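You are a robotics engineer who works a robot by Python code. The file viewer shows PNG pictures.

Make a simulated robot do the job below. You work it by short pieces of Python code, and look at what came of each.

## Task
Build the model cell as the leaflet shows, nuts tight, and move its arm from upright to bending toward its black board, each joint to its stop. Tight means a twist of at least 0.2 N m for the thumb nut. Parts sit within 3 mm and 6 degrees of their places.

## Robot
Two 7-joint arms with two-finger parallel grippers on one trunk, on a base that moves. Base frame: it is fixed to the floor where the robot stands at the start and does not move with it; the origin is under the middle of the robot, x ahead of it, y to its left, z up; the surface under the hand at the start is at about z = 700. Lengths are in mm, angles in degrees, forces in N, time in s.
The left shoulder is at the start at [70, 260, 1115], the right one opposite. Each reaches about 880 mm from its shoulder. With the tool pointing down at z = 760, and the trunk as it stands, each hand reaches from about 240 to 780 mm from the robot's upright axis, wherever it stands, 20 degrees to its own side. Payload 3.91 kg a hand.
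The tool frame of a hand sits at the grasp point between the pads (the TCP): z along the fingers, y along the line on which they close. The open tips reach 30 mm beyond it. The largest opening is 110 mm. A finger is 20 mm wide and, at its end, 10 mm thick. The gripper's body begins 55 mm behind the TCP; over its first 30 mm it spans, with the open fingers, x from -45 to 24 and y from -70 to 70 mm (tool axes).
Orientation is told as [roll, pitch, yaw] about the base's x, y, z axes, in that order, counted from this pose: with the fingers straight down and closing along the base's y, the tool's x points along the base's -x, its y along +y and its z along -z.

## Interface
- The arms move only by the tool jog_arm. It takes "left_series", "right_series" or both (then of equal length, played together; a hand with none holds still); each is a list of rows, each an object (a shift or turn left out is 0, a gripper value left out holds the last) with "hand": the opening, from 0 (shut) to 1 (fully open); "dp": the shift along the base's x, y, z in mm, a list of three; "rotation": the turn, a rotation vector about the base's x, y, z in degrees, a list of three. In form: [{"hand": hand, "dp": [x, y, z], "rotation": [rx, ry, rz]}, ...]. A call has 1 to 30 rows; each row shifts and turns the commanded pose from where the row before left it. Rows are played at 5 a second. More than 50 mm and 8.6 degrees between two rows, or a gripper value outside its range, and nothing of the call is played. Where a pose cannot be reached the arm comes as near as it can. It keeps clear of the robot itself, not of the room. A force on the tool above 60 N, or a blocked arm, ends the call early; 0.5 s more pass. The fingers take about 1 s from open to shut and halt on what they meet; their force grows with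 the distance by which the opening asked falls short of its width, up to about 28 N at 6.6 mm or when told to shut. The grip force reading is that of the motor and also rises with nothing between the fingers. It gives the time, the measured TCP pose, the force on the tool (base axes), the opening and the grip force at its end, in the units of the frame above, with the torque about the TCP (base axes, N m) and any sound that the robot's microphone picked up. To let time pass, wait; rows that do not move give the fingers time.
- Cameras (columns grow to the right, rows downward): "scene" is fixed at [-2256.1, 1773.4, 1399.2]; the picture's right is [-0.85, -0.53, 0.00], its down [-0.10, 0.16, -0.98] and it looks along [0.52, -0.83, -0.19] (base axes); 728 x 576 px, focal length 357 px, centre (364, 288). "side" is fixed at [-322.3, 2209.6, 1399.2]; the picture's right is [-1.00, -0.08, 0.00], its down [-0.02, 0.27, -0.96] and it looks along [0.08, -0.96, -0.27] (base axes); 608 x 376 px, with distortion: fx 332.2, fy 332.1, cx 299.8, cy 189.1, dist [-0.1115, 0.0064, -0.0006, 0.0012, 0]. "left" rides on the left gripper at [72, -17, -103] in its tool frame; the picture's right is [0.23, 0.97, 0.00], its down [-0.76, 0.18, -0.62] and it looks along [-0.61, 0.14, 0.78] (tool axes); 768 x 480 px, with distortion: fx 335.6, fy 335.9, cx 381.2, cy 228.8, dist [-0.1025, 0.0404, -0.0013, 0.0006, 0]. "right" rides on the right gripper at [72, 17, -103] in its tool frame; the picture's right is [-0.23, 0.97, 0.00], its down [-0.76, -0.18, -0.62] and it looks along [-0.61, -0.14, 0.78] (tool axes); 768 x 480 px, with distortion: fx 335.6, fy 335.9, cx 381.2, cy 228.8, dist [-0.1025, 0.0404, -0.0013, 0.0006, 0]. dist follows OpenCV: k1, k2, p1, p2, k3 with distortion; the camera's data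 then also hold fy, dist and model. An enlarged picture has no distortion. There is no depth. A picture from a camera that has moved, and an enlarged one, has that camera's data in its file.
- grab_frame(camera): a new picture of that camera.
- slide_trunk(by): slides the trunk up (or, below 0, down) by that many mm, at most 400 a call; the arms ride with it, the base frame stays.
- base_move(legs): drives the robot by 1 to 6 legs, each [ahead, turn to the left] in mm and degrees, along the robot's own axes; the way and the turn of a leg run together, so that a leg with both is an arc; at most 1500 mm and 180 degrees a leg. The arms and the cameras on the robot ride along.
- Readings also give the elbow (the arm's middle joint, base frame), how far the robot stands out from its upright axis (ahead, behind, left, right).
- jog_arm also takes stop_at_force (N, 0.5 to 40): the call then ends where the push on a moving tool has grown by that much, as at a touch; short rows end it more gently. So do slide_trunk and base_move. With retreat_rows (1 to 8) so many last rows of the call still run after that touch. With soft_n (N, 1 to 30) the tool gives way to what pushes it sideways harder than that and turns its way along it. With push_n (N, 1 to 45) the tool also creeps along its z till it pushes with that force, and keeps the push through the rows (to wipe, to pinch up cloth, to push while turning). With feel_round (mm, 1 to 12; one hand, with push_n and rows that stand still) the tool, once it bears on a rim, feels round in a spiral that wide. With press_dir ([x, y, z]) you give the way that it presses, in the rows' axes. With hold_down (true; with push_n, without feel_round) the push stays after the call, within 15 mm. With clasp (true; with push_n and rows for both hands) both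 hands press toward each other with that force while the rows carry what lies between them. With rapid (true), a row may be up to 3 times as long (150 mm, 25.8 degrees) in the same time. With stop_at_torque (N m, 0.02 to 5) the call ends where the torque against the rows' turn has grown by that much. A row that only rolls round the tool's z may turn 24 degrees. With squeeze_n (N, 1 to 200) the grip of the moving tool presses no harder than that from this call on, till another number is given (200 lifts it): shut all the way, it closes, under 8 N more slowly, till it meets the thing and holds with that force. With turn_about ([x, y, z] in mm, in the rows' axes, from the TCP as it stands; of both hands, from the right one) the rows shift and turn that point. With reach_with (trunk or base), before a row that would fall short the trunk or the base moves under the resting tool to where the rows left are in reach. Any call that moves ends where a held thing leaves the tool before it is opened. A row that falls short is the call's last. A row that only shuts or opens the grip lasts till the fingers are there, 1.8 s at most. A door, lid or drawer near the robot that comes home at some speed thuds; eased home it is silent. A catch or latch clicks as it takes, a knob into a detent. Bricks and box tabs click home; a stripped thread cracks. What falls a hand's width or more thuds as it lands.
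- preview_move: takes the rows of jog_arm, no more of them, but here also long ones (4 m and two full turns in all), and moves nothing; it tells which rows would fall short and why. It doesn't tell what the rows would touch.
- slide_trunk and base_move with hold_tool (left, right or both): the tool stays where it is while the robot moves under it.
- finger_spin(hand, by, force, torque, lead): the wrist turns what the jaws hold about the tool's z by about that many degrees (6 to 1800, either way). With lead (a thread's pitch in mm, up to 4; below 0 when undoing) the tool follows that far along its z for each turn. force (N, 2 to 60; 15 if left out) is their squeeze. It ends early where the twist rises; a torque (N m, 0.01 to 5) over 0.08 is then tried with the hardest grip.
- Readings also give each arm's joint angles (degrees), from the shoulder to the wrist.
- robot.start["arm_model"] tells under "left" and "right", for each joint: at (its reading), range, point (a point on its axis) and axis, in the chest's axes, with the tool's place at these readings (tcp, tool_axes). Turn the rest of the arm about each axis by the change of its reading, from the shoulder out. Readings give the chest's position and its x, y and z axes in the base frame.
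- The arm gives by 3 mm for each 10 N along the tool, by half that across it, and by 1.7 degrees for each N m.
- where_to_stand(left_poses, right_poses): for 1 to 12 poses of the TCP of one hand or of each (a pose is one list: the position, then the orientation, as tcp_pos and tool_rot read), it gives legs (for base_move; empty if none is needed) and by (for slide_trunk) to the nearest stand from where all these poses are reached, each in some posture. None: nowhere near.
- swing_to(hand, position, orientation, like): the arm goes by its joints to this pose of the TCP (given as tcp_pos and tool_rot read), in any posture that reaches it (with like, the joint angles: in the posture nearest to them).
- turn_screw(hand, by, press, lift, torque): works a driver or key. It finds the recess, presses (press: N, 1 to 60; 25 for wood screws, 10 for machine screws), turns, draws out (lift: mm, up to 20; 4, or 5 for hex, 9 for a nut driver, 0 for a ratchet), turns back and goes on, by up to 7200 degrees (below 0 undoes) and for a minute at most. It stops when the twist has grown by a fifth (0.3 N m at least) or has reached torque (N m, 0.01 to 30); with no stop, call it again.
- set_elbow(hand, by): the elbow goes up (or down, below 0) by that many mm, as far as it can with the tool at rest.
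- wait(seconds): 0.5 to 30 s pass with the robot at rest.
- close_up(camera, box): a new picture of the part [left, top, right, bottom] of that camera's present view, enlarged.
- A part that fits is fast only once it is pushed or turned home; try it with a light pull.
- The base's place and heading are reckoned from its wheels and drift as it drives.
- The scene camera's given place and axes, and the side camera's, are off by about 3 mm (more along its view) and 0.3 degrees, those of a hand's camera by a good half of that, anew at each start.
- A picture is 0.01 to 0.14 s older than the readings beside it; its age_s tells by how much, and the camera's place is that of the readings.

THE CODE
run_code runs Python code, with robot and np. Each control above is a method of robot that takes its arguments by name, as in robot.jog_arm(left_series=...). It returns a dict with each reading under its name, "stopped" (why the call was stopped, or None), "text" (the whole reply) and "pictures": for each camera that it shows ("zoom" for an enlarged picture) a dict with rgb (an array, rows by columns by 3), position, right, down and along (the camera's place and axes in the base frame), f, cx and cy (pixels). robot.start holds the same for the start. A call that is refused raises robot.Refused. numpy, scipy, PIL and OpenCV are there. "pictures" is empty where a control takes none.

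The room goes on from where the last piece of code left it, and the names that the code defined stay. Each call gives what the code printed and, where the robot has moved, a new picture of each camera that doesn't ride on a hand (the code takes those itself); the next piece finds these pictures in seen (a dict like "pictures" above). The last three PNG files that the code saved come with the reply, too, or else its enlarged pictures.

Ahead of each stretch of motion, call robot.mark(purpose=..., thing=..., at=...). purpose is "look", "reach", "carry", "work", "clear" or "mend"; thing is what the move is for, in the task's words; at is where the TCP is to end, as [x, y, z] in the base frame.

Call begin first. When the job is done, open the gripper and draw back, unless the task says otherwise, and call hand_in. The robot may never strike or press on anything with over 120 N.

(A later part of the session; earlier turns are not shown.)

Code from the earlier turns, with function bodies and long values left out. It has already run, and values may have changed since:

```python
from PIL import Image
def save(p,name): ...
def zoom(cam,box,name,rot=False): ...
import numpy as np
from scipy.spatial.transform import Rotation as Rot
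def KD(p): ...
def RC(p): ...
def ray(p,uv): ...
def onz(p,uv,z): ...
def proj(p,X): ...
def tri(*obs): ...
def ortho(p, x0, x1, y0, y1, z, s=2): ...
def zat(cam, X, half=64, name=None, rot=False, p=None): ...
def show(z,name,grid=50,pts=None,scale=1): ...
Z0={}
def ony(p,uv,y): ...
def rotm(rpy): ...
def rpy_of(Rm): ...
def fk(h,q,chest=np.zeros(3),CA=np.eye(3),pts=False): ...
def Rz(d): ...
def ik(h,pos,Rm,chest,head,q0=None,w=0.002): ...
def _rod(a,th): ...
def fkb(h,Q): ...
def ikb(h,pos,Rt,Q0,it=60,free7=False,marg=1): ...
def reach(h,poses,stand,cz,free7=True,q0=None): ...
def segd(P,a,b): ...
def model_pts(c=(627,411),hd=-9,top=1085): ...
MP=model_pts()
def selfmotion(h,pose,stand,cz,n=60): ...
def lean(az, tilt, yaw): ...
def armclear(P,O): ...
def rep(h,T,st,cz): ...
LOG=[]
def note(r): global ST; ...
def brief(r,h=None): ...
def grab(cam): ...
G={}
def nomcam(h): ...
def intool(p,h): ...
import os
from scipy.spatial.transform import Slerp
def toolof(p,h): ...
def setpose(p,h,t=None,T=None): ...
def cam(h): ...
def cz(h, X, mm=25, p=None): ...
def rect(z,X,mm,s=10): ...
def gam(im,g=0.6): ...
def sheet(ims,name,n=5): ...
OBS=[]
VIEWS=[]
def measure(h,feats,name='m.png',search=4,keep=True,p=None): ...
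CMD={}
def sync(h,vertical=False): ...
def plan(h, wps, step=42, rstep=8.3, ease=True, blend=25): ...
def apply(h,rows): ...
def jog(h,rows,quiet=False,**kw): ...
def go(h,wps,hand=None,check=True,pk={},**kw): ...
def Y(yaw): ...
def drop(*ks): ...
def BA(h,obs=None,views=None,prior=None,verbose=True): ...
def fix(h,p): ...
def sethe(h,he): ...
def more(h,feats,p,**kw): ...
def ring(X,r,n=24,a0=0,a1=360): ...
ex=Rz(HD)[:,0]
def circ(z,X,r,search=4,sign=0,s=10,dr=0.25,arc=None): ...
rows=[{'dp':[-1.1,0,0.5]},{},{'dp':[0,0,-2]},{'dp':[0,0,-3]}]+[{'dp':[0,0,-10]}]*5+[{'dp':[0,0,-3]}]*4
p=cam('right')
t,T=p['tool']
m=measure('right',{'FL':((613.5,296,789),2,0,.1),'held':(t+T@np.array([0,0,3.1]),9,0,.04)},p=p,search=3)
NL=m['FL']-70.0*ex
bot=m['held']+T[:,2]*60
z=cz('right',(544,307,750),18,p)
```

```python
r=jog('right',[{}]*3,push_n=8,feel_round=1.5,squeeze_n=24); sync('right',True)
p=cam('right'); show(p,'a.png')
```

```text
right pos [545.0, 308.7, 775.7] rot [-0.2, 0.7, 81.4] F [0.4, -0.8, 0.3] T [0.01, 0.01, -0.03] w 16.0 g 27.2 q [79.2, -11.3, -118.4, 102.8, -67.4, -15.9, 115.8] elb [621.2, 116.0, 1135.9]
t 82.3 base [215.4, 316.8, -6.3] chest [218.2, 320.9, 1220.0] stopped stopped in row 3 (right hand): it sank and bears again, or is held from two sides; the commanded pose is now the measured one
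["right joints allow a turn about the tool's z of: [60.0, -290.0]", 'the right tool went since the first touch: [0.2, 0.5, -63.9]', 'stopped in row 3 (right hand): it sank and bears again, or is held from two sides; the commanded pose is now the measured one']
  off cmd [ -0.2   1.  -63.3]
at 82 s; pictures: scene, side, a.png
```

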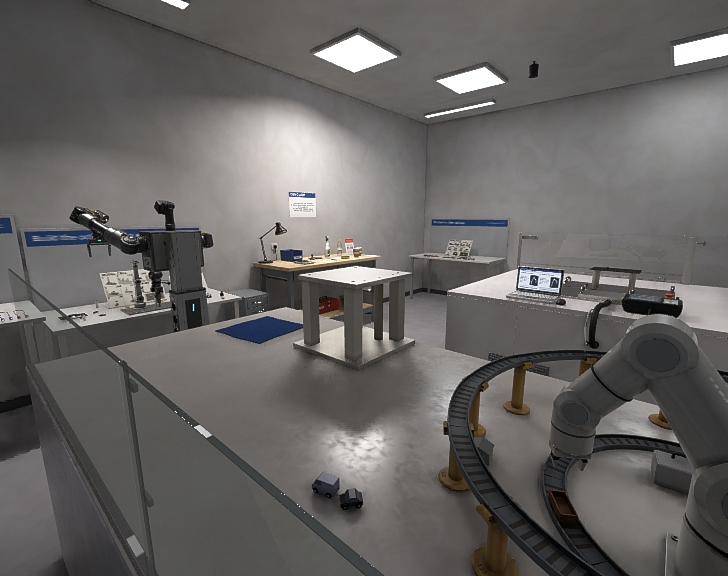

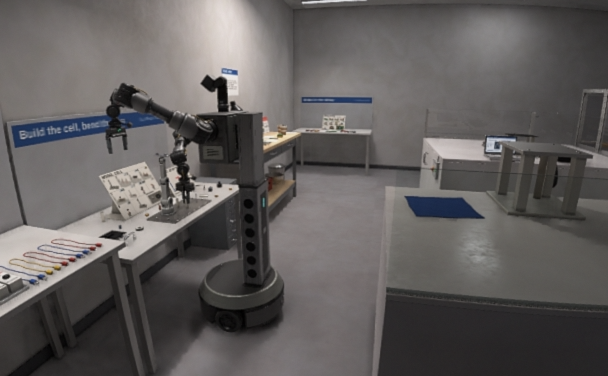

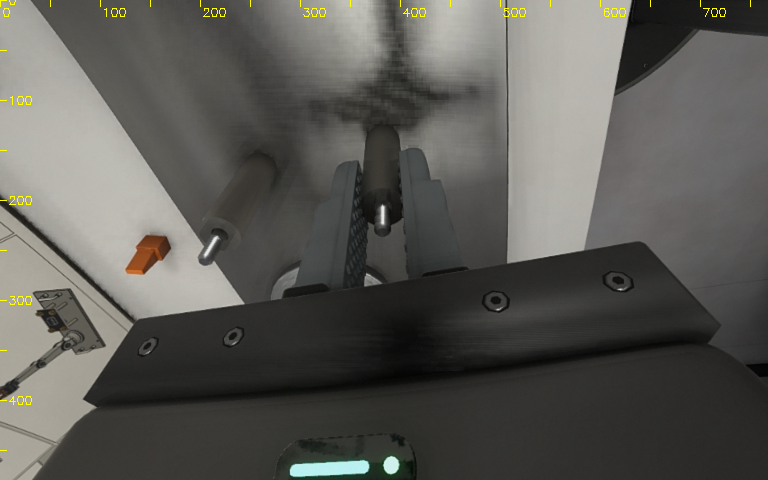

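```python
m=measure('right',{'FL':((613.5,296,789),2,0,.08),'NL':((544.7,307.5,789),2,0,.08)},p=p,search=1.8)
def leanR(az,tilt,camup=True):
    # wrist leans toward az; closing axis level; camera on the upper or lower side
    return Rot.from_rotvec(np.array([-np.sin(np.radians(az)),np.cos(np.radians(az)),0])*np.radians(tilt)).as_matrix()@Y(az if camup else az+180)
print('cam dir up',leanR(190,45)[:,0],'z',leanR(190,45)[:,2])
def opt(h,pos,Rm,st,cz_):
    Q,P=selfmotion(h,list(pos)+list(rpy_of(Rm)),st,cz_,n=16)
    if len(Q)==0: return 'none'
    Q[:,6]=(Q[:,6]+180)%360-180; cl=[armclear(p_,MP) for p_ in P]; i=np.argsort(P[:,3,2])
    return f'{Q[i[0]].round(0)} {Q[i[-1]].round(0)} elb z {P[i[0],3,2]:.0f}-{P[i[-1],3,2]:.0f} cl {min(cl):.0f}..{max(cl):.0f}'
for st in [(218,321,-6.6),(20,344,-6.6)]:
  for cz_ in (1120,1220,1350):
    print(st,cz_)
    for az,tl in((190,45),(190,30),(10,45),(10,30)):
        Rm=leanR(az,tl); tip=np.array([525,27,705] if az==190 else [550,32,705]); print('  pick',az,tl,opt('right',tip-Rm[:,2]*22,Rm,st,cz_))
    for az,tl in((-99,45),(-135,45),(-135,60),(-170,45)):
        Rm=leanR(az,tl); print('  place',az,tl,opt('right',np.array([594,182,800])-Rm[:,2]*22,Rm,st,cz_))
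```

```text
FL [614.97 296.32 789.  ] r 1.98
NL [545.2  307.56 789.  ] r 1.96
cam dir up [0.7  0.12 0.71] z [ 0.7   0.12 -0.71]
(218, 321, -6.6) 1120
  pick 190 45 [  -1.   57.  -70.  142.   47.  -55. -161.] [  73.   28. -146.  143.  -70. -103.   13.] elb z 891-996 cl 355..388
  pick 190 30 [  67.   56. -118.  143.  -33.  -69.  -55.] [  76.   53. -139.  143.   -0.  -69.  -77.] elb z 1015-1039 cl 369..369
  pick 10 45 [  84.   16. -125.   85.  -83.   32.  135.] [  93.    8. -146.   90.  -58.   43.  145.] elb z 1063-1115 cl 258..260
  pick 10 30 [  82.   27. -111.  101.  -83.   13.  147.] [  99.   14. -146.  106.  -48.   24.  156.] elb z 1057-1154 cl 277..279
  place -99 45 [  55.   47.  -68.  129.  -56.   -9. -111.] [ 103.   36. -145.  129.    0.   -8. -108.] elb z 969-1168 cl 281..281
  place -135 45 [  71.   44. -101.  143.  -36.  -52.  -76.] [  94.   34. -142.  143.    7.  -53.  -90.] elb z 1020-1118 cl 262..262
  place -135 60 [  23.   50.  -59.  141.  -19.  -44. -123.] [  68.   47. -131.  141.   36.  -43. -135.] elb z 883-1000 cl 284..284
  place -170 45 none
(218, 321, -6.6) 1220
  pick 190 45 [  -1.   53.  -73.  122.   38.  -42. -148.] [  35.   50. -128.  121.   67.  -46. -141.] elb z 971-995 cl 388..388
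  pick 190 30 [  15.   57.  -76.  126.    2.  -60. -114.] [  62.   46. -146.  126.   34.  -61. -100.] elb z 999-1069 cl 369..369
  pick 10 45 [  70.    9. -126.   62.  -83.   28.  123.] [  78.    5. -146.   70.  -62.   41.  136.] elb z 1077-1115 cl 253..259
  pick 10 30 [  69.   23. -110.   84.  -81.    5.  136.] [  85.   12. -146.   91.  -48.   21.  150.] elb z 1079-1160 cl 276..284
  place -99 45 [  43.   45.  -70.  116.  -48.  -11. -130.] [  87.   34. -144.  118.    5.   -8. -118.] elb z 1016-1178 cl 281..281
  place -135 45 [  28.   45.  -68.  129.  -28.  -48. -117.] [  74.   36. -138.  129.   21.  -48. -112.] elb z 971-1108 cl 262..262
  place -135 60 [  12.   47.  -63.  125.   -3.  -31. -144.] [  58.   42. -134.  125.   43.  -32. -137.] elb z 950-1046 cl 284..284
  place -170 45 [ 34.  29. -76. 131. -62. -90. -52.] [  76.   15. -142.  131.    5.  -90.  -55.] elb z 938-1108 cl 218..218
(218, 321, -6.6) 1350
  pick 190 45 [  -2.   42.  -72.   94.   32.  -25. -139.] [  29.   40. -127.   91.   55.  -37. -117.] elb z 1050-1073 cl 388..388
  pick 190 30 [  10.   46.  -79.  100.   13.  -43. -123.] [  51.   35. -146.   99.   31.  -50.  -86.] elb z 1071-1128 cl 369..369
  pick 10 45 none
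  pick 10 30 [  54.   12. -111.   49.  -74.    3.  115.] [  65.    6. -146.   60.  -48.   24.  137.] elb z 1120-1166 cl 268..284
  place -99 45 [  32.   38.  -72.   94.  -39.   -6. -151.] [  68.   29. -141.   96.   11.   -1. -124.] elb z 1087-1202 cl 281..281
  place -135 45 [  17.   39.  -71.  107.   -7.  -33. -142.] [  61.   27. -146.  106.   34.  -37. -113.] elb z 1054-1163 cl 262..262
  place -135 60 [   6.   38.  -62.  101.    1.  -12. -154.] [  46.   34. -133.   98.   45.  -19. -129.] elb z 1038-1108 cl 284..284
  place -170 45 [  -3.   21.  -61.  108.   39.  -48. -169.] [  51.   16. -146.  105.   69.  -71. -118.] elb z 988-1098 cl 218..218
(20, 344, -6.6) 1120
  pick 190 45 [ 35.  53. -64. 116. -24. -49. -96.] [  89.   42. -146.  116.   10.  -48.  -72.] elb z 924-1089 cl 388..388
  pick 190 30 [ 54.  48. -71. 111. -60. -43. -65.] [  97.   35. -144.  113.  -20.  -34.  -46.] elb z 964-1136 cl 369..369
  pick 10 45 none
  pick 10 30 none
  place -99 45 [  65.   31.  -63.   80.  -67.    8. -136.] [  97.   28. -132.   88.   -8.   25. -105.] elb z 988-1144 cl 281..281
  place -135 45 [ 58.  36. -63. 105. -54. -26. -98.] [ 102.   28. -138.  107.   -3.  -17.  -75.] elb z 959-1167 cl 262..262
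  place -135 60 [  43.   39.  -54.  107.  -35.  -22. -116.] [  92.   35. -136.  108.   16.  -19.  -92.] elb z 905-1107 cl 284..284
  place -170 45 [ 64.  26. -74. 111. -71. -58. -45.] [ 106.   10. -139.  114.  -30.  -46.  -16.] elb z 975-1200 cl 218..218
(20, 344, -6.6) 1220
  pick 190 45 [  22.   45.  -60.  101.   -6.  -40. -118.] [  74.   36. -146.  100.   22.  -44.  -77.] elb z 961-1109 cl 388..388
  pick 190 30 [ 39.  44. -68.  98. -38. -43. -90.] [  84.   31. -146.   99.   -7.  -34.  -53.] elb z 1000-1157 cl 369..369
  pick 10 45 none
  pick 10 30 none
  place -99 45 [  57.   27.  -65.   68.  -61.    8. -149.] [  87.   23. -138.   77.    2.   25. -107.] elb z 1040-1176 cl 281..281
  place -135 45 [  45.   33.  -62.   94.  -42.  -25. -116.] [  91.   22. -146.   96.   10.  -18.  -79.] elb z 997-1199 cl 262..262
  place -135 60 [  33.   34.  -54.   94.  -26.  -16. -132.] [  80.   28. -142.   94.   28.  -16.  -95.] elb z 956-1138 cl 284..284
  place -170 45 [ 43.  28. -68. 102. -29. -62. -93.] [  93.    8. -146.  103.  -16.  -50.  -27.] elb z 975-1216 cl 218..218
(20, 344, -6.6) 1350
  pick 190 45 [  16.   32.  -57.   72.    3.  -21. -131.] [  56.   26. -146.   71.   27.  -34.  -70.] elb z 1033-1136 cl 388..388
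  pick 190 30 [  27.   33.  -65.   73.  -18.  -32. -114.] [  65.   23. -146.   73.    3.  -26.  -56.] elb z 1061-1176 cl 369..369
  pick 10 45 none
  pick 10 30 none
  place -99 45 [  54.   14.  -76.   35.  -52.   22. -167.] [  67.   16. -134.   50.    4.   34. -113.] elb z 1135-1185 cl 281..281
  place -135 45 [  35.   25.  -60.   73.  -29.  -16. -139.] [  72.   17. -146.   74.   17.  -12.  -83.] elb z 1068-1212 cl 262..262
  place -135 60 [  27.   24.  -53.   69.  -20.   -0. -150.] [  63.   19. -146.   66.   38.   -8.  -89.] elb z 1042-1161 cl 284..284
  place -170 45 [  28.   21.  -66.   82.    2.  -46. -127.] [  73.    8. -146.   82.   -1.  -47.  -44.] elb z 1036-1218 cl 218..218
at 82 s; pictures: m.png
```

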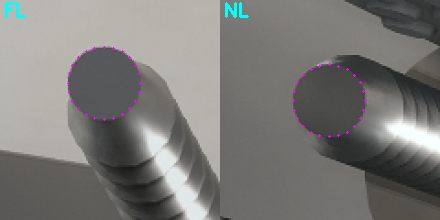

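```python
he,PT,cp=BA('right',verbose=False); print(he,{k:PT[k] for k in('FL','NL','FR')}); sethe('right',he)
a=setpose(G['L4'],'left'); b=setpose(G['R4'],'right')
print('L1 BL',onz(a,(361,61),700.5),onz(b,(617,120),700.5),'BR',onz(b,(389,154),700.5),'TL',tri((a,(320,249)),(Z0['sd_leaf'],(68,147))))
print('L2 BL',onz(b,(354,149),700.5),'BR',onz(b,(222,173),700.5),'TL',tri((b,(361,254)),(setpose(G['R2'],'right'),(68,236))),'foot',onz(b,(369,209),700.5))
print('or2',tri((b,(382,237)),(setpose(G['R2'],'right'),(113,215))))
def quad(A,B,C,n=14):
    A,B,C=map(np.array,(A,B,C)); return np.array([A+(B-A)*u+(C-A)*v for u in np.linspace(0,1,int(np.linalg.norm(B-A)/n)+2) for v in np.linspace(0,1,int(np.linalg.norm(C-A)/n)+2)])
def boxd(Pt,lo,hi):
    d=np.maximum(np.array(lo)-Pt,Pt-np.array(hi)); return np.linalg.norm(np.maximum(d,0),axis=1)+np.minimum(d.max(1),0)
def handclear(h,t,T,O,w=45,parts=False):
    Pt=(O-t)@T; s=17 if h=='right' else -17
    d={'fing':min(boxd(Pt,(-10,w/2,0),(10,w/2+11,30)).min(),boxd(Pt,(-10,-w/2-11,0),(10,-w/2,30)).min(),boxd(Pt,(-11,w/2,-55),(11,w/2+18,5)).min(),boxd(Pt,(-11,-w/2-18,-55),(11,-w/2,5)).min()),
       'body':boxd(Pt,(-45,-72,-112),(26,72,-55)).min(),'cam':(np.linalg.norm(Pt-[76,s,-108],axis=1)-24).min(),'wrist':(segd(Pt,np.array([0,0,-130.]),np.array([0,0,-190.]))-45).min()}
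    return d if parts else min(d.values())
```

```text
[-0.29 -0.18 -0.01  0.32 -0.02 -0.11] {'FL': array([613.  , 295.65, 790.19]), 'NL': array([543.93, 306.16, 791.13]), 'FR': array([594.36, 181.57, 789.53])}
L1 BL [845.64 530.29 700.5 ] [849.5  537.64 700.5 ] BR [778.03 116.75 700.5 ] TL (array([992.29, 507.27, 965.67]), array([0.17, 0.17]))
L2 BL [745.84  57.72 700.5 ] BR [ 700.86 -214.65  700.5 ] TL (array([837.05,  44.41, 895.32]), array([2.08, 2.08])) foot [885.19  34.63 700.5 ]
or2 (array([944.82,  42.36, 730.24]), array([0.63, 0.63]))
at 82 s; pictures: none, as the robot has not moved
```

```python
LF1=quad((847,533,700),(778,116,700),(992,508,966)); LF1f=quad((847,533,703),(778,116,703),(1040,501,703))
LF2=quad((746,58,700),(701,-215,700),(838,43,895)); LF2f=quad((746,58,703),(701,-215,703),(885,35,703))
STUDS={'FL':np.array([613.3,295.8]),'NL':np.array([544.2,307.2]),'FR':np.array([594.4,181.5]),'NR':np.array([525.3,192.9])}
def studpts(skip=()): return np.array([[v[0]+dx,v[1]+dy,z] for k,v in STUDS.items() if k not in skip for z in np.arange(715,790,10.5) for dx,dy in(((0,0),) if z>775 else((9,0),(-9,0),(0,9),(0,-9)))])
ENV=np.vstack([LF1,LF2,MP])
for az,tl in((120,35),(125,45),(135,45),(110,45)):
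  for up in(True,False):
    Rm=leanR(az,tl,up); t=np.array([971,562,748])-Rm[:,2]*15
    print(az,tl,up,{k:round(v) for k,v in handclear('left',t,Rm,ENV,parts=True).items()},opt('left',t,Rm,(218,321,-6.6),1220))
for st in[(20,344,-6.6),(-20,349,-6.6),(60,339,-6.6)]:
 for az in(150,171,200):
  for up in(False,):
    Rm=leanR(az,45,up)
    for zz in(760,840):
      t=np.array([525,193,zz])-Rm[:,2]*15
      print(st,az,zz,round(handclear('left',t,Rm,np.vstack([ENV,studpts(['NR'])]))),opt('left',t,Rm,st,1220))
```

```text
120 35 True {'fing': 43, 'body': 24, 'cam': 45, 'wrist': 71} [  68.   19. -100.   14.  -40.   38. -133.] [  68.   20. -100.   17.  -39.   36. -132.] elb z 1076-1077 cl 123..130
120 35 False {'fing': 43, 'body': 14, 'cam': 121, 'wrist': 71} [  68.   19. -100.   14.  -40.   38.   47.] [  71.   25. -115.   31.  -23.   36.   67.] elb z 1076-1091 cl 123..155
125 45 True {'fing': 43, 'body': 27, 'cam': 61, 'wrist': 82} [  60.   26.  -67.   22.  -46.   23. -150.] [  62.   21.  -66.   11.  -49.   26. -157.] elb z 1055-1063 cl 135..171
125 45 False {'fing': 43, 'body': 19, 'cam': 118, 'wrist': 82} [ 60.  28. -73.  27. -41.  24.  37.] [  66.   32. -108.   40.  -13.   30.   70.] elb z 1055-1077 cl 149..181
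135 45 True {'fing': 37, 'body': 15, 'cam': 59, 'wrist': 72} [  48.   28.  -34.   39.  -49.   -6. -155.] [  57.   35.  -77.   47.  -29.   11. -124.] elb z 1008-1048 cl 179..194
135 45 False {'fing': 37, 'body': 10, 'cam': 102, 'wrist': 72} [ 51.  31. -50.  42. -43.   2.  37.] [  67.   36. -108.   51.   -9.   16.   79.] elb z 1022-1084 cl 186..196
110 45 True {'fing': 50, 'body': 46, 'cam': 63, 'wrist': 94} none
110 45 False {'fing': 50, 'body': 37, 'cam': 140, 'wrist': 94} none
(20, 344, -6.6) 150 760 40 [  63.    1. -108.   88.  -29.  -62.  122.] [  86.  -22. -146.   88.  -32.  -46.  176.] elb z 1039-1173 cl 71..106
(20, 344, -6.6) 150 840 68 [ 68.   0. -97.  96. -58. -63. 143.] [  99.  -22. -140.   98.  -40.  -43. -175.] elb z 1076-1249 cl 69..148
(20, 344, -6.6) 171 760 48 [  65.  -14. -110.   74.  -65.  -64.  173.] [  75.  -22. -127.   75.  -64.  -50. -169.] elb z 1061-1113 cl 89..95
(20, 344, -6.6) 171 840 75 [  79.  -18. -112.   84.  -83.  -53. -163.] [  85.  -22. -121.   85.  -76.  -45. -158.] elb z 1139-1175 cl 85..105
(20, 344, -6.6) 200 760 35 [ 49. -22. -78.  49. -69. -91. 167.] [ 49. -22. -78.  49. -69. -91. 167.] elb z 1002-1002 cl 166..166
(20, 344, -6.6) 200 840 65 none
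(-20, 349, -6.6) 150 760 40 [  61.    2. -103.   81.  -25.  -56.  112.] [  86.  -19. -146.   81.  -27.  -41.  168.] elb z 1032-1169 cl 110..145
(-20, 349, -6.6) 150 840 68 [ 68.   2. -95.  90. -48. -59. 130.] [ 100.  -22. -145.   92.  -31.  -38. -180.] elb z 1076-1255 cl 108..165
(-20, 349, -6.6) 171 760 48 [  66.  -12. -109.   69.  -54.  -61.  160.] [  77.  -22. -131.   69.  -56.  -44. -176.] elb z 1064-1123 cl 125..132
(-20, 349, -6.6) 171 840 75 [  76.  -14. -105.   77.  -75.  -56.  179.] [  88.  -22. -126.   80.  -65.  -40. -165.] elb z 1124-1193 cl 114..146
(-20, 349, -6.6) 200 760 35 [ 53. -22. -83.  44. -55. -83. 155.] [ 53. -22. -83.  44. -55. -83. 155.] elb z 1020-1020 cl 187..187
(-20, 349, -6.6) 200 840 65 [  50.  -22.  -59.   54.  -73. -103.  155.] [  50.  -22.  -59.   54.  -73. -103.  155.] elb z 1013-1013 cl 185..185
(60, 339, -6.6) 150 760 40 [  64.   -1. -112.   94.  -36.  -67.  135.] [  84.  -22. -142.   93.  -41.  -53. -179.] elb z 1046-1161 cl 30..63
(60, 339, -6.6) 150 840 68 [  70.   -4. -101.  101.  -72.  -65.  164.] [  96.  -22. -135.  104.  -52.  -49. -168.] elb z 1089-1232 cl 29..113
(60, 339, -6.6) 171 760 48 [  64.  -17. -112.   78.  -79.  -66. -171.] [  71.  -22. -123.   79.  -76.  -57. -161.] elb z 1056-1091 cl 60..63
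(60, 339, -6.6) 171 840 75 none
(60, 339, -6.6) 200 760 35 [  41.  -22.  -69.   55.  -78. -105.  171.] [  41.  -22.  -69.   55.  -78. -105.  171.] elb z 969-969 cl 168..168
(60, 339, -6.6) 200 840 65 none
at 82 s; pictures: none, as the robot has not moved
```

```python
p=cam('right'); fix('right',p); CMD['right'][1]=rotm(ST['right_tool_rot'])
robot.mark(purpose='clear',thing='spacer',at=[545,308,855])
r=jog('right',[{'hand':38/110}],quiet=True)
robot.mark(purpose='mend',thing='fallen spacer',at=[566,35,731])
c=CMD['right'][0]; Rp=leanR(10.5,45)
r=go('right',[((c[0],c[1],860),None),((555,190,875),leanR(45,20)),((566,35,785),Rp)])
p=cam('right'); show(p,'a.png')
z=cz('right',(538,30,709.5),45,p); Zl=z; im=rect(z,(538,30,709.5),45,8); Image.fromarray(im).save('b.png')
```

```text
right pos [566.4, 34.1, 783.8] rot [-0.2, 44.8, 10.6] F [0.9, 0.7, -0.1] T [0.03, 0.01, 0.01] w 38.3 g 0.0 q [82.0, 11.4, -132.6, 79.5, -75.7, 34.2, 134.3] elb [617.8, -41.4, 1150.8]
t 86.3 base [215.4, 316.8, -6.3] chest [218.1, 321.8, 1222.3] stopped None
["right joints allow a turn about the tool's z of: [40.0, -310.0]"]
  off cmd [ 0.4 -0.9 -1.2]
at 86 s; pictures: scene, side, a.png, b.png
```

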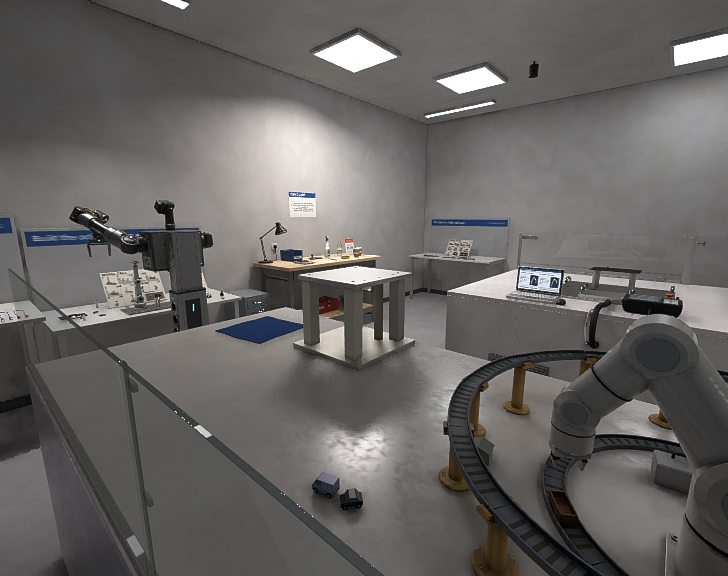

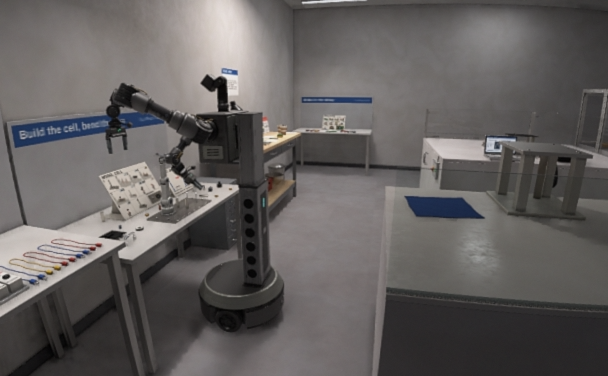

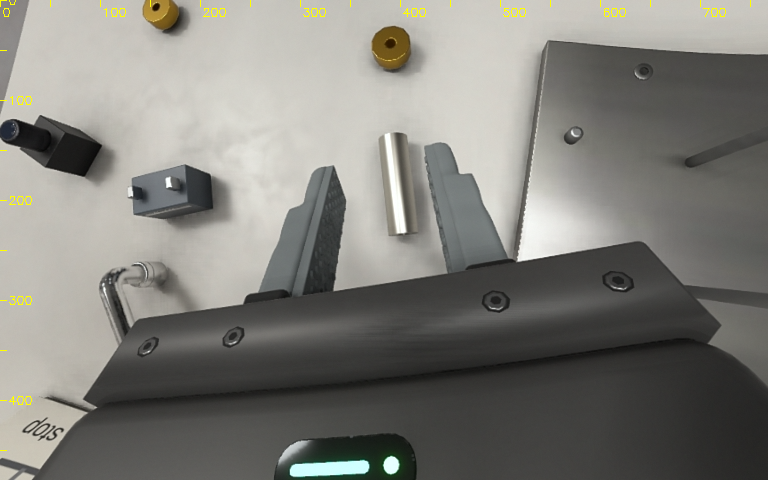

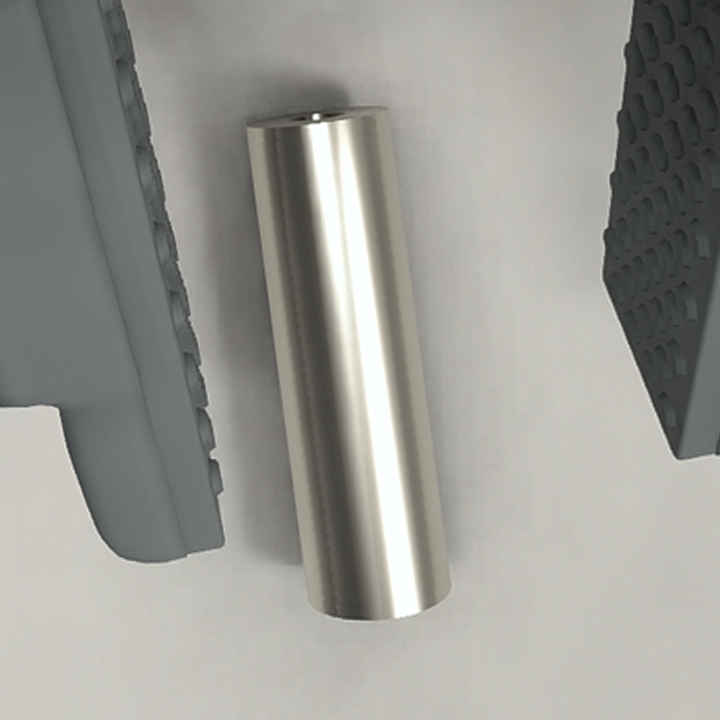

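```python
m=measure('right',{'nut1':((445,26,714),12.4,0,.04),'sNR':((473,171,714),5,0,.08),'pNR':((510,130,722),2.3,0,.2),'nut2':((394,-158,714),12.4,0,.04)},p=p,search=3)
fix('right',p)
E1=np.array([568.3,35.3,709.5]); u=np.array([np.cos(np.radians(7.4)),np.sin(np.radians(7.4)),0]); Rp=leanR(7.4,45)
corner=E1-15*u; corner[2]=702.2; tg=corner+10*Rp[:,0]-30*Rp[:,2]; print(tg)
r=go('right',[(tg+[0,0,12],Rp)],pk={'step':25},quiet=True)
r=jog('right',[{'dp':[0,0,-4]}]*3,stop_at_force=4)
p=cam('right'); z=cz('right',(538,31,709.5),45,p); im=rect(z,(538,30,709.5),45,8); Image.fromarray(im).save('b.png'); print(p['tool'][0],rpy_of(p['tool'][1]))
```

```text
nut1 [447.73  25.49 714.  ] r 12.40
sNR [474.03 172.22 714.  ] r 4.89
pNR [512.76 130.09 722.  ] r 2.57
[567.45  35.19 730.48]
right pos [567.6, 35.2, 730.6] rot [-0.1, 45.1, 7.6] F [-0.1, -0.8, 0.3] T [-0.02, -0.02, -0.03] w 38.3 g 0.0 q [76.2, 9.1, -134.6, 69.3, -73.9, 35.6, 131.3] elb [610.4, -25.4, 1101.9]
t 88.4 base [215.4, 316.8, -6.3] chest [218.9, 321.9, 1215.2] stopped None
["right joints allow a turn about the tool's z of: [40.0, -310.0]"]
  off cmd [0.15 0.01 0.12]
[567.12  33.81 730.39] [-0.   45.22  7.65]
at 88 s; pictures: scene, side, m.png, b.png
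```

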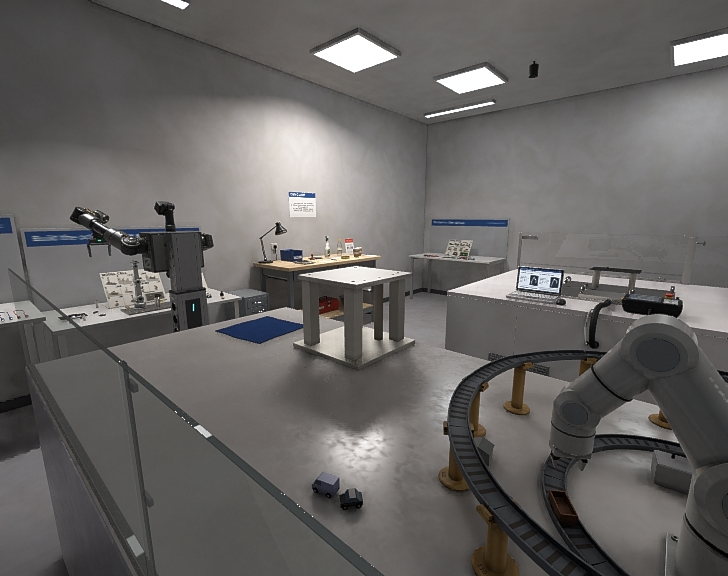

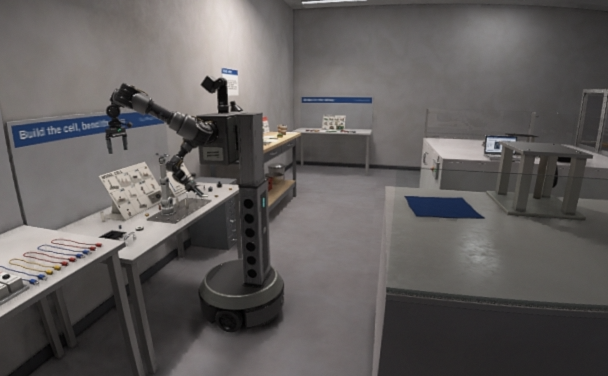

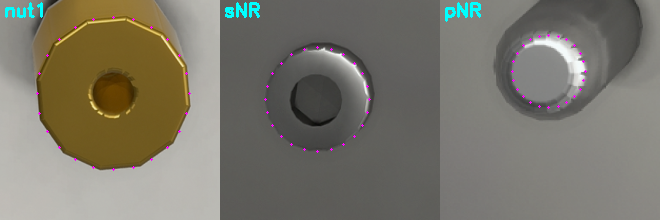

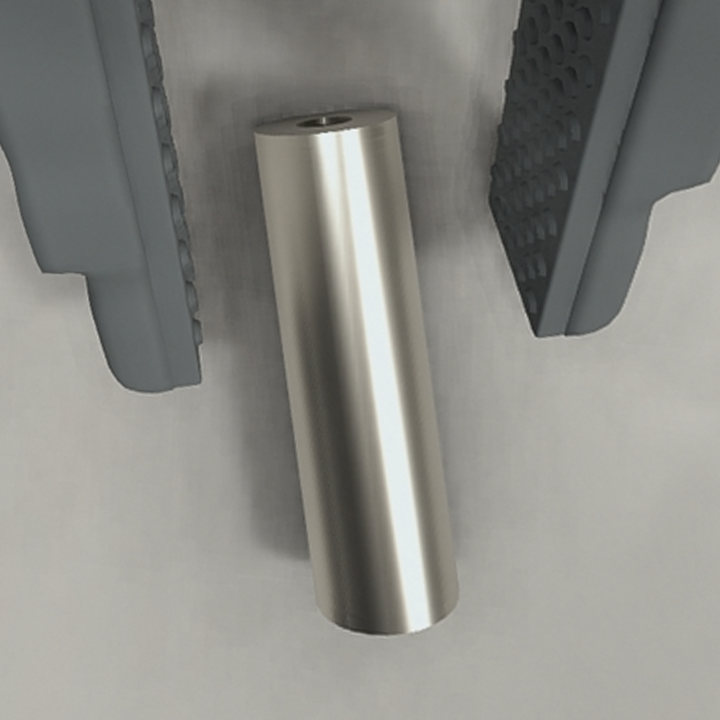

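```python
r=jog('right',[{'hand':0}],squeeze_n=7)
p=cam('right'); z=cz('right',(538,31,709.5),45,p); im=rect(z,(538,30,709.5),45,8); Image.fromarray(im).save('b.png'); print(p['tool'][0],rpy_of(p['tool'][1]))
```

```text
right pos [568.1, 35.6, 731.4] rot [-0.1, 45.1, 7.6] F [-0.2, -0.1, 0.9] T [-0.02, -0.01, 0.0] w 16.3 g 6.2 q [76.2, 9.1, -134.6, 69.3, -74.1, 35.6, 131.3] elb [612.6, -24.4, 1103.9]
t 90.3 base [215.4, 316.8, -6.3] chest [218.7, 321.9, 1215.2] stopped None
["right joints allow a turn about the tool's z of: [40.0, -310.0]"]
  off cmd [0.65 0.41 0.92]
[567.57  34.53 730.74] [-0.17 45.26  7.58]
at 90 s; pictures: scene, side, b.png
```

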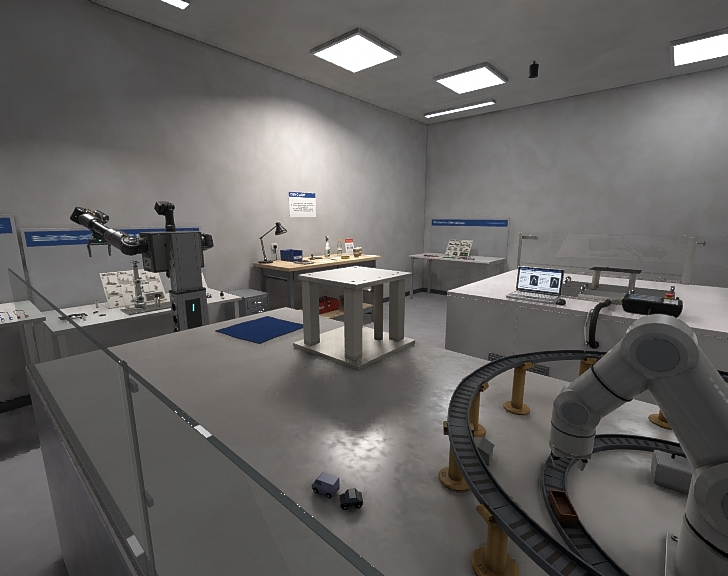

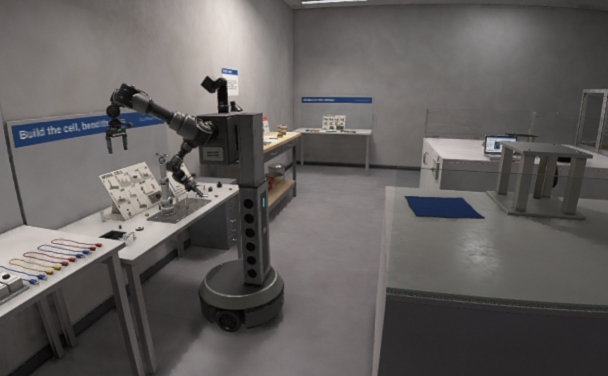

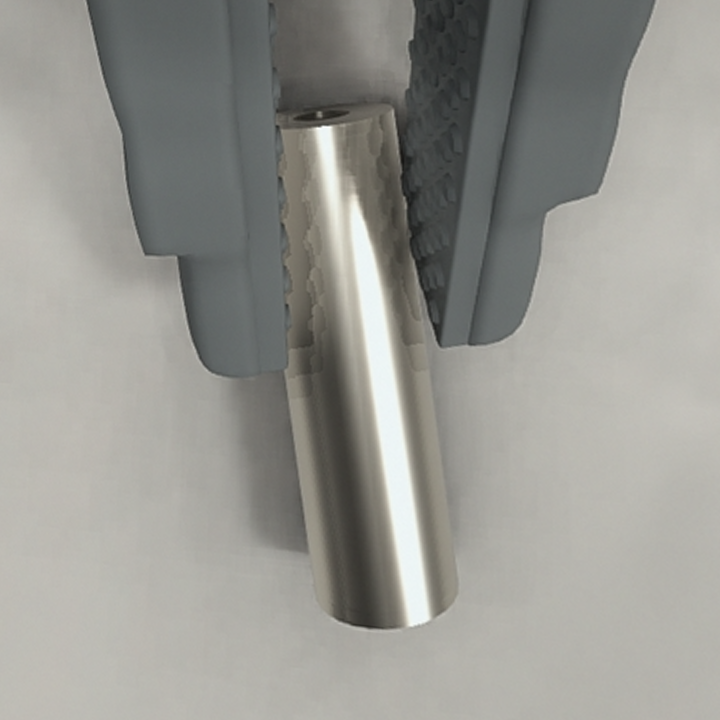

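```python
t,T=p['tool']; fix('right',p)
e1=T.T@(np.array([568.5,34.75,709.5])-t); e2=T.T@(np.array([508.75,26.7,709.5])-t); print(e1,e2)
def align(Rm,v_tool,w):
    a=Rm@v_tool/np.linalg.norm(v_tool); w=np.array(w,float); ax=np.cross(a,w); s=np.linalg.norm(ax)
    return Rot.from_rotvec(ax/(s+1e-12)*np.arctan2(s,a@w)).as_matrix()@Rm
R2=align(leanR(-112,45,False),e2-e1,[0,0,-1]); tg=np.r_[STUDS['FR'],796]-R2@e2; print(tg,rpy_of(R2))
def pathcheck(h,rows,O,w=20,held=None,table=True,q=None,stand=None):
    t,T=CMD[h][0].copy(),CMD[h][1].copy(); out=[]
    for r_ in rows:
        t=t+r_.get('dp',np.zeros(3)); T=Rot.from_rotvec(np.radians(r_.get('rotation',[0,0,0]))).as_matrix()@T
        c=handclear(h,t,T,O,w)
        if held is not None: c=min(c,(segd(O,t+T@held[0],t+T@held[1])-held[2]).min())
        out.append(round(c))
    print('clearance along path',out)
TAB=quad((330,-300,700),(530,930,700),(950,-400,700),n=20)
wps=[(t+[0,0,55],None),((580,90,860),Slerp([0,1],Rot.from_matrix([CMD['right'][1],R2]))(.55).as_matrix()),(tg+[0,-8,22],R2),(tg,None)]
rows=plan('right',wps); print(len(rows)); pathcheck('right',rows,np.vstack([ENV,studpts(),TAB]),held=(e1,e2,9))
print(robot.preview_move(right_series=rows)['text'])
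```

```text
[-15.75   0.14  14.28] [26.68  0.16 57.1 ]
[586.57 161.76 855.34] [ -0.04 -44.74  68.03]
16
clearance along path [20, 55, 61, 65, 69, 75, 80, 85, 82, 76, 66, 52, 38, 26, 16, -2]
every row is in reach
at 90 s; pictures: scene, side
```

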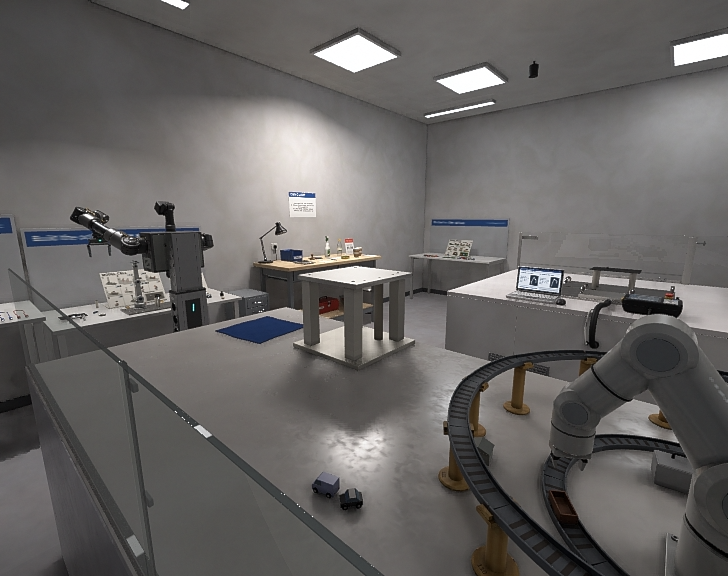

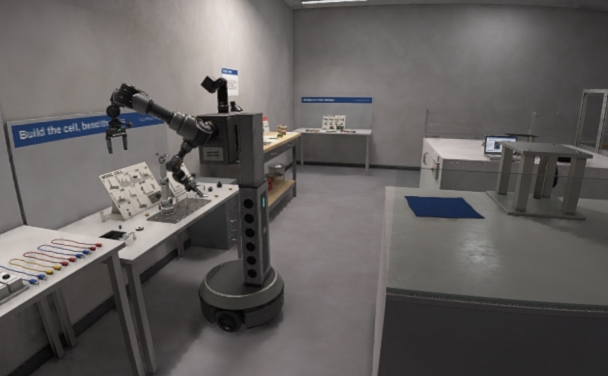

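```python
robot.mark(purpose='carry',thing='spacer',at=[586,162,772])
wps[-1]=(tg+[0,0,2],None); rows=plan('right',wps)
r=jog('right',rows,squeeze_n=22)
p=cam('right'); t,T=p['tool']; show(p,'a.png')
def cyl(p_,A,B,r,n=16):
    A,B=np.array(A),np.array(B); u=(B-A)/np.linalg.norm(B-A); v=np.cross(u,p_['position']-A); v/=np.linalg.norm(v); w=np.cross(u,v); a=np.linspace(0,2*np.pi,n,endpoint=False)
    c=r*(np.outer(np.cos(a),v)+np.outer(np.sin(a),w)); return np.vstack([A+c,B+c]+[A+(B-A)*s+k*r*v for s in(.25,.5,.75) for k in(-1,1)])
z=cz('right',np.r_[STUDS['FR'],815],48,p); z['rgb']=gam(z['rgb'],.8); Zh=z
show(z,'b.png',pts=np.vstack([cyl(p,t+T@e1,t+T@e2,9)]+[ring(np.r_[v,789.5],2,7) for v in STUDS.values()]),scale=1.5)
```

```text
right pos [586.5, 162.2, 858.6] rot [-0.2, -44.8, 67.9] F [0.7, 0.4, -0.2] T [-0.02, -0.01, 0.02] w 16.0 g 20.2 q [72.4, 48.0, -110.7, 129.2, -20.1, -23.4, 69.9] elb [484.2, -234.0, 1121.3]
t 94.2 base [215.4, 316.8, -6.3] chest [218.7, 321.8, 1215.4] stopped None
["right joints allow a turn about the tool's z of: [100.0, -240.0]"]
  off cmd [-0.07  0.44  1.26]
at 94 s; pictures: scene, side, a.png, b.png
```

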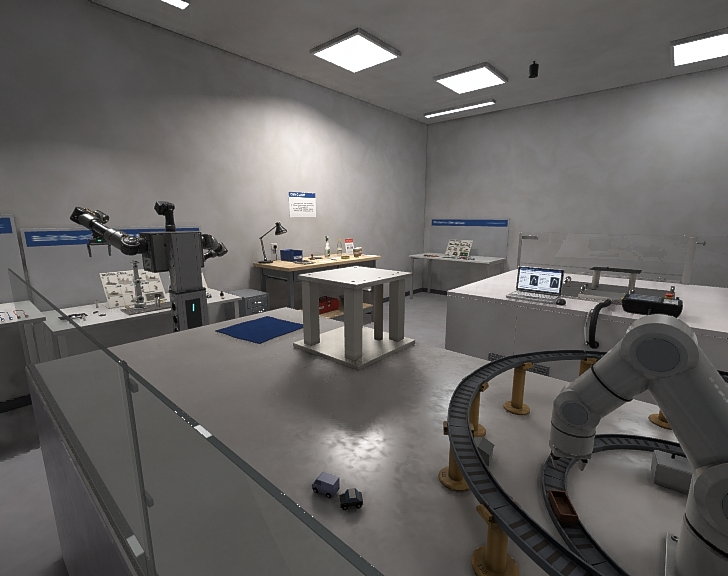

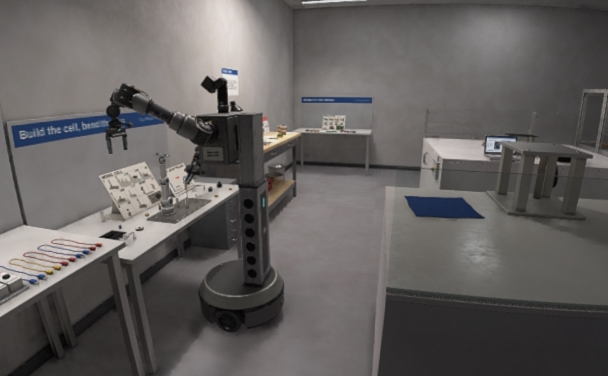

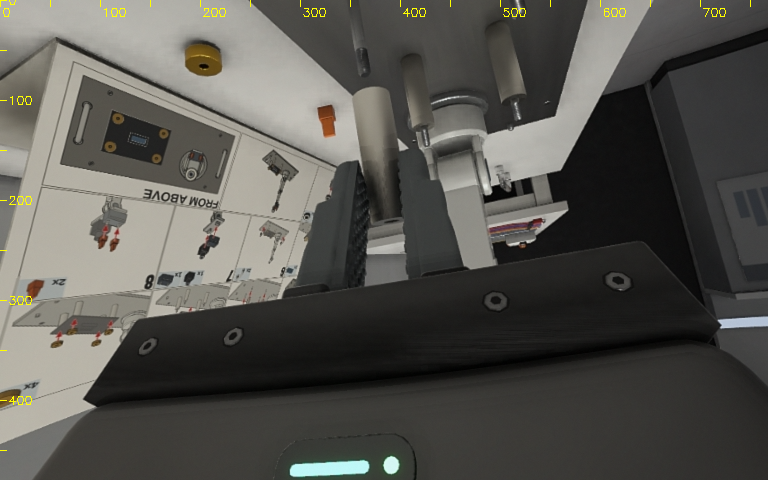

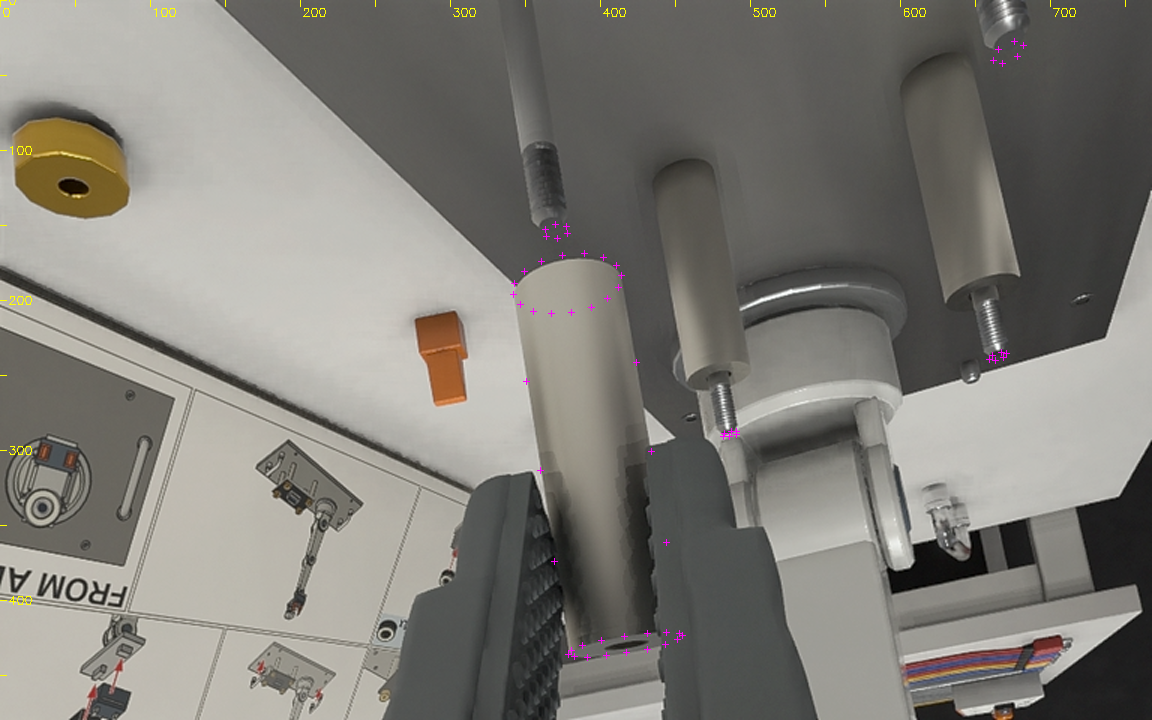

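```python
ims=[];ZZ={}
for k,v in STUDS.items():
    z=cz('right',np.r_[v,789],5,p); ZZ[k]=z; z['rgb']=gam(z['rgb'],.7); show(z,'t.png',pts=np.r_[v,789.5]); ims.append(np.array(Image.open('t.png')))
os.remove('t.png'); sheet(ims,'a.png',2)
```

```text
at 94 s; pictures: a.png
```

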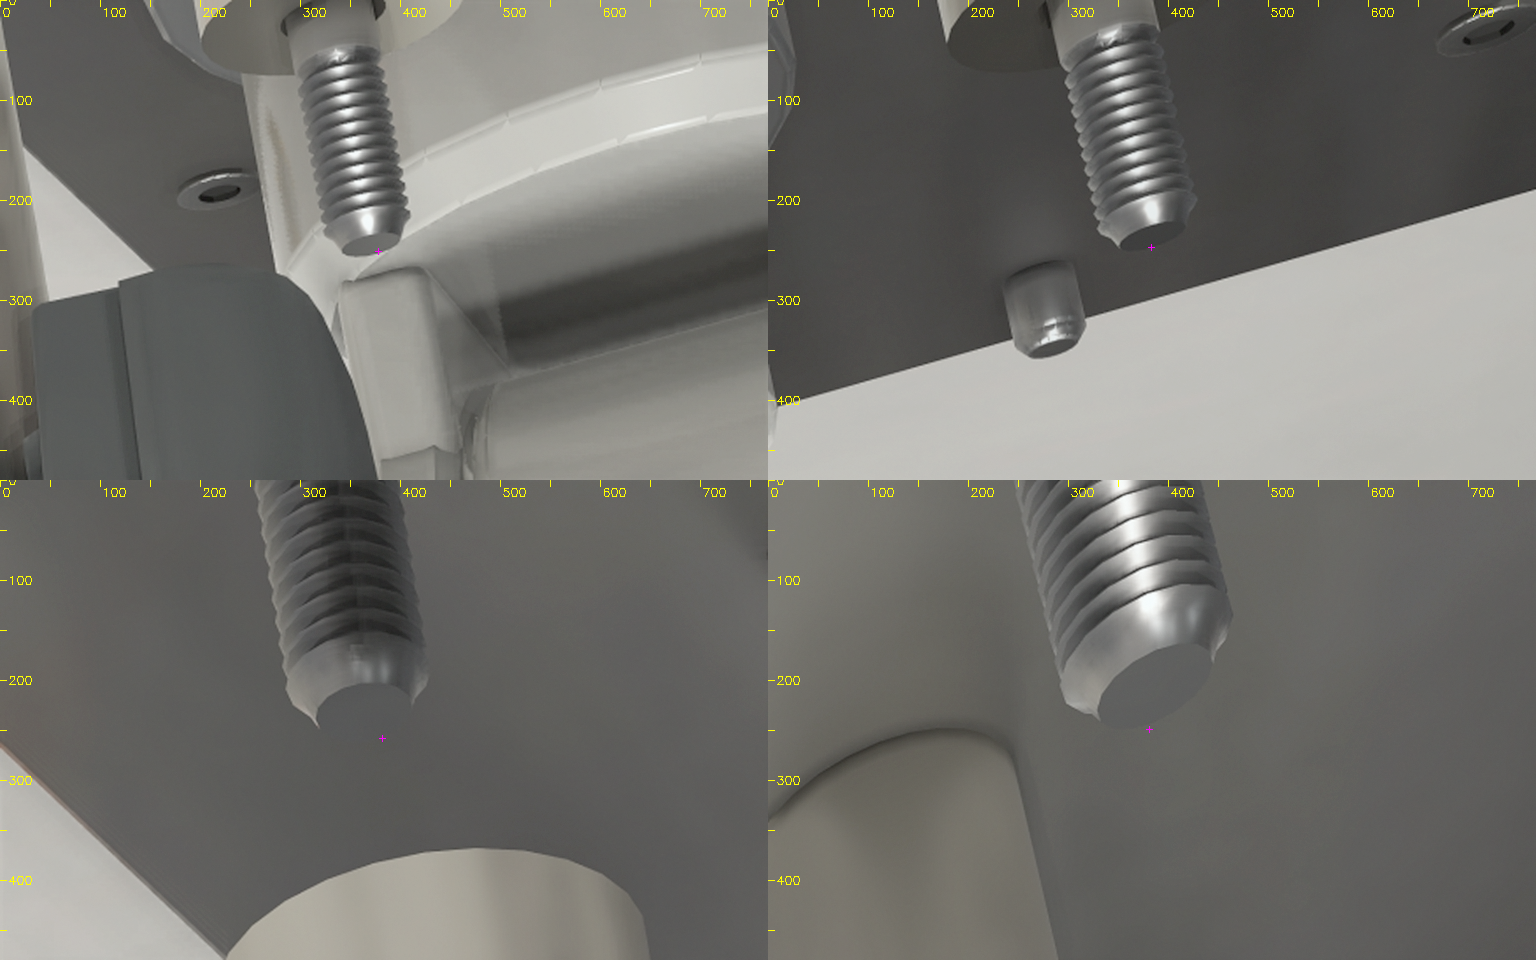

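```python
def addobs(h,p_,d,new=True):
    if new: VIEWS.append((h,p_['tool'],len(LOG)-1))
    for k,(z,uv) in d.items():
        o,dd=ray(z,uv); c=RC(z)@dd; OBS.append((len(VIEWS)-1,k,c[:2]/c[2],0))
px={'FL':(371,244),'NL':(384,236),'FR':(364,232),'NR':(387,206)}
addobs('right',p,{k:(ZZ[k],px[k]) for k in px})
def prior(x,P):
    s=[P[k] for k in('FL','NL','FR','NR')]; e=[(q[2]-s[0][2])/.1 for q in s[1:]]
    e+=list((s[0]-s[1]-s[2]+s[3])[:2]/.1)+[((s[0]-s[1])@(s[0]-s[2]))/116/.1]
    return e
he,PT,cp=BA('right',prior=prior)
print(np.linalg.norm(PT['FL']-PT['NL']),np.linalg.norm(PT['FL']-PT['FR']))
v=len(VIEWS)-1; c,M=cp[v]
c0,M0=np.array(p['position']),RC(p)
for e in(e1,e2): print(c+M.T@(M0@(t+T@e-c0)))
```

```text
HE [-0.41 -0.62  2.39  0.23  0.02 -0.11] +- [0.41 0.43 0.81 0.08 0.08 0.08]
views [[ 0.24 -0.67  0.3  -0.08 -0.02  0.02]
 [ 0.7  -0.13 -0.18 -0.02 -0.08  0.02]
 [-0.37  0.7   0.37  0.03  0.   -0.  ]
 [ 0.31 -0.38  0.25  0.02 -0.03 -0.08]
 [-0.18  0.4   0.31  0.    0.   -0.  ]
 [ 0.43  0.76  0.21  0.02 -0.01 -0.02]
 [ 0.8  -0.39 -0.39 -0.01 -0.02  0.01]
 [-0.04 -0.4  -0.19 -0.01 -0.    0.01]
 [ 0.29 -0.38 -0.22  0.    0.   -0.  ]
 [-0.3  -0.26 -0.11 -0.01  0.01 -0.  ]
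 [ 0.11  0.24  0.16  0.   -0.   -0.  ]
 [-0.5   0.04 -0.26  0.    0.02 -0.  ]
 [ 0.1  -0.41 -0.08 -0.01  0.   -0.01]
 [-0.26 -0.07 -0.19 -0.    0.01 -0.  ]
 [ 0.01  0.66  0.23  0.01 -0.01  0.01]
 [-0.77  0.01 -0.06  0.    0.   -0.01]
 [-0.32  0.04  0.22  0.02  0.01  0.04]
 [-0.2   0.34 -0.37 -0.04  0.02  0.05]]
FL [613.27 295.66 787.31] +- [0.4  0.39 0.76] res [0.04, 0.06, 0.04, 0.04, 0.03, 0.03, 0.05, 0.04, 0.06]
FR [594.55 181.38 787.29] +- [0.36 0.33 0.76] res [0.11, 0.12, 0.01]
NL [544.16 306.97 787.33] +- [0.39 0.43 0.77] res [0.06, 0.07, 0.03, 0.07, 0.08]
NR [525.42 192.67 787.3 ] +- [0.36 0.37 0.76] res [0.04, 0.1]
nut1 [445.17  24.93 711.78] +- [0.53 0.5  1.05] res [0.04, 0.04]
nut3 [728.18 184.73 712.61] +- [0.49 0.43 0.93] res [0.07, 0.07, 0.12]
pFR [588.88 117.38 720.24] +- [0.35 0.36 0.86] res [0.1, 0.12, 0.21]
pNR [510.42 129.99 719.8 ] +- [0.45 0.4  0.98] res [0.06, 0.07, 0.04]
sFR [639.16 144.74 712.18] +- [0.38 0.38 0.87] res [0.07, 0.05, 0.06]
sNR [471.74 172.02 712.3 ] +- [0.59 0.48 1.1 ] res [0.05, 0.05]
spA [610.31  49.64 759.16] +- [0.34 0.38 0.94] res [0.08, 0.08, 0.02]
spB [467.14 -34.68 758.28] +- [0.4  0.45 1.03] res [0.06, 0.1, 0.04]
spC [ 398.88 -264.87  758.72] +- [0.54 0.61 1.09] res [0.01, 0.03, 0.02]
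70.02659094690883 115.80854955442518
[594.39 183.16 857.65]
[594.38 182.99 797.36]
at 94 s; pictures: none, as the robot has not moved
```

```python
sethe('right',he)
for k in STUDS: STUDS[k]=PT[k][:2].copy()
ZT,ZS,ZP=698.6,787.3,710.6
def atpose(z,c,M):
    q=dict(z); q['position']=c; q['right'],q['down'],q['along']=M; return q
A,B=[c+M.T@(M0@(t+T@e-c0)) for e in(e1,e2)]
pp=atpose(p,c,M); ims=[]
for X in(B+[0,0,3],A):
    z=atpose(cz('right',X,9,pp),c,M); z['rgb']=gam(z['rgb'],.7); show(z,'t.png',pts=np.vstack([cyl(pp,A,B,9,32),ring(A,3.6,12)])); ims.append(np.array(Image.open('t.png')))
os.remove('t.png'); sheet(ims,'a.png',2)
```

```text
at 94 s; pictures: a.png
```

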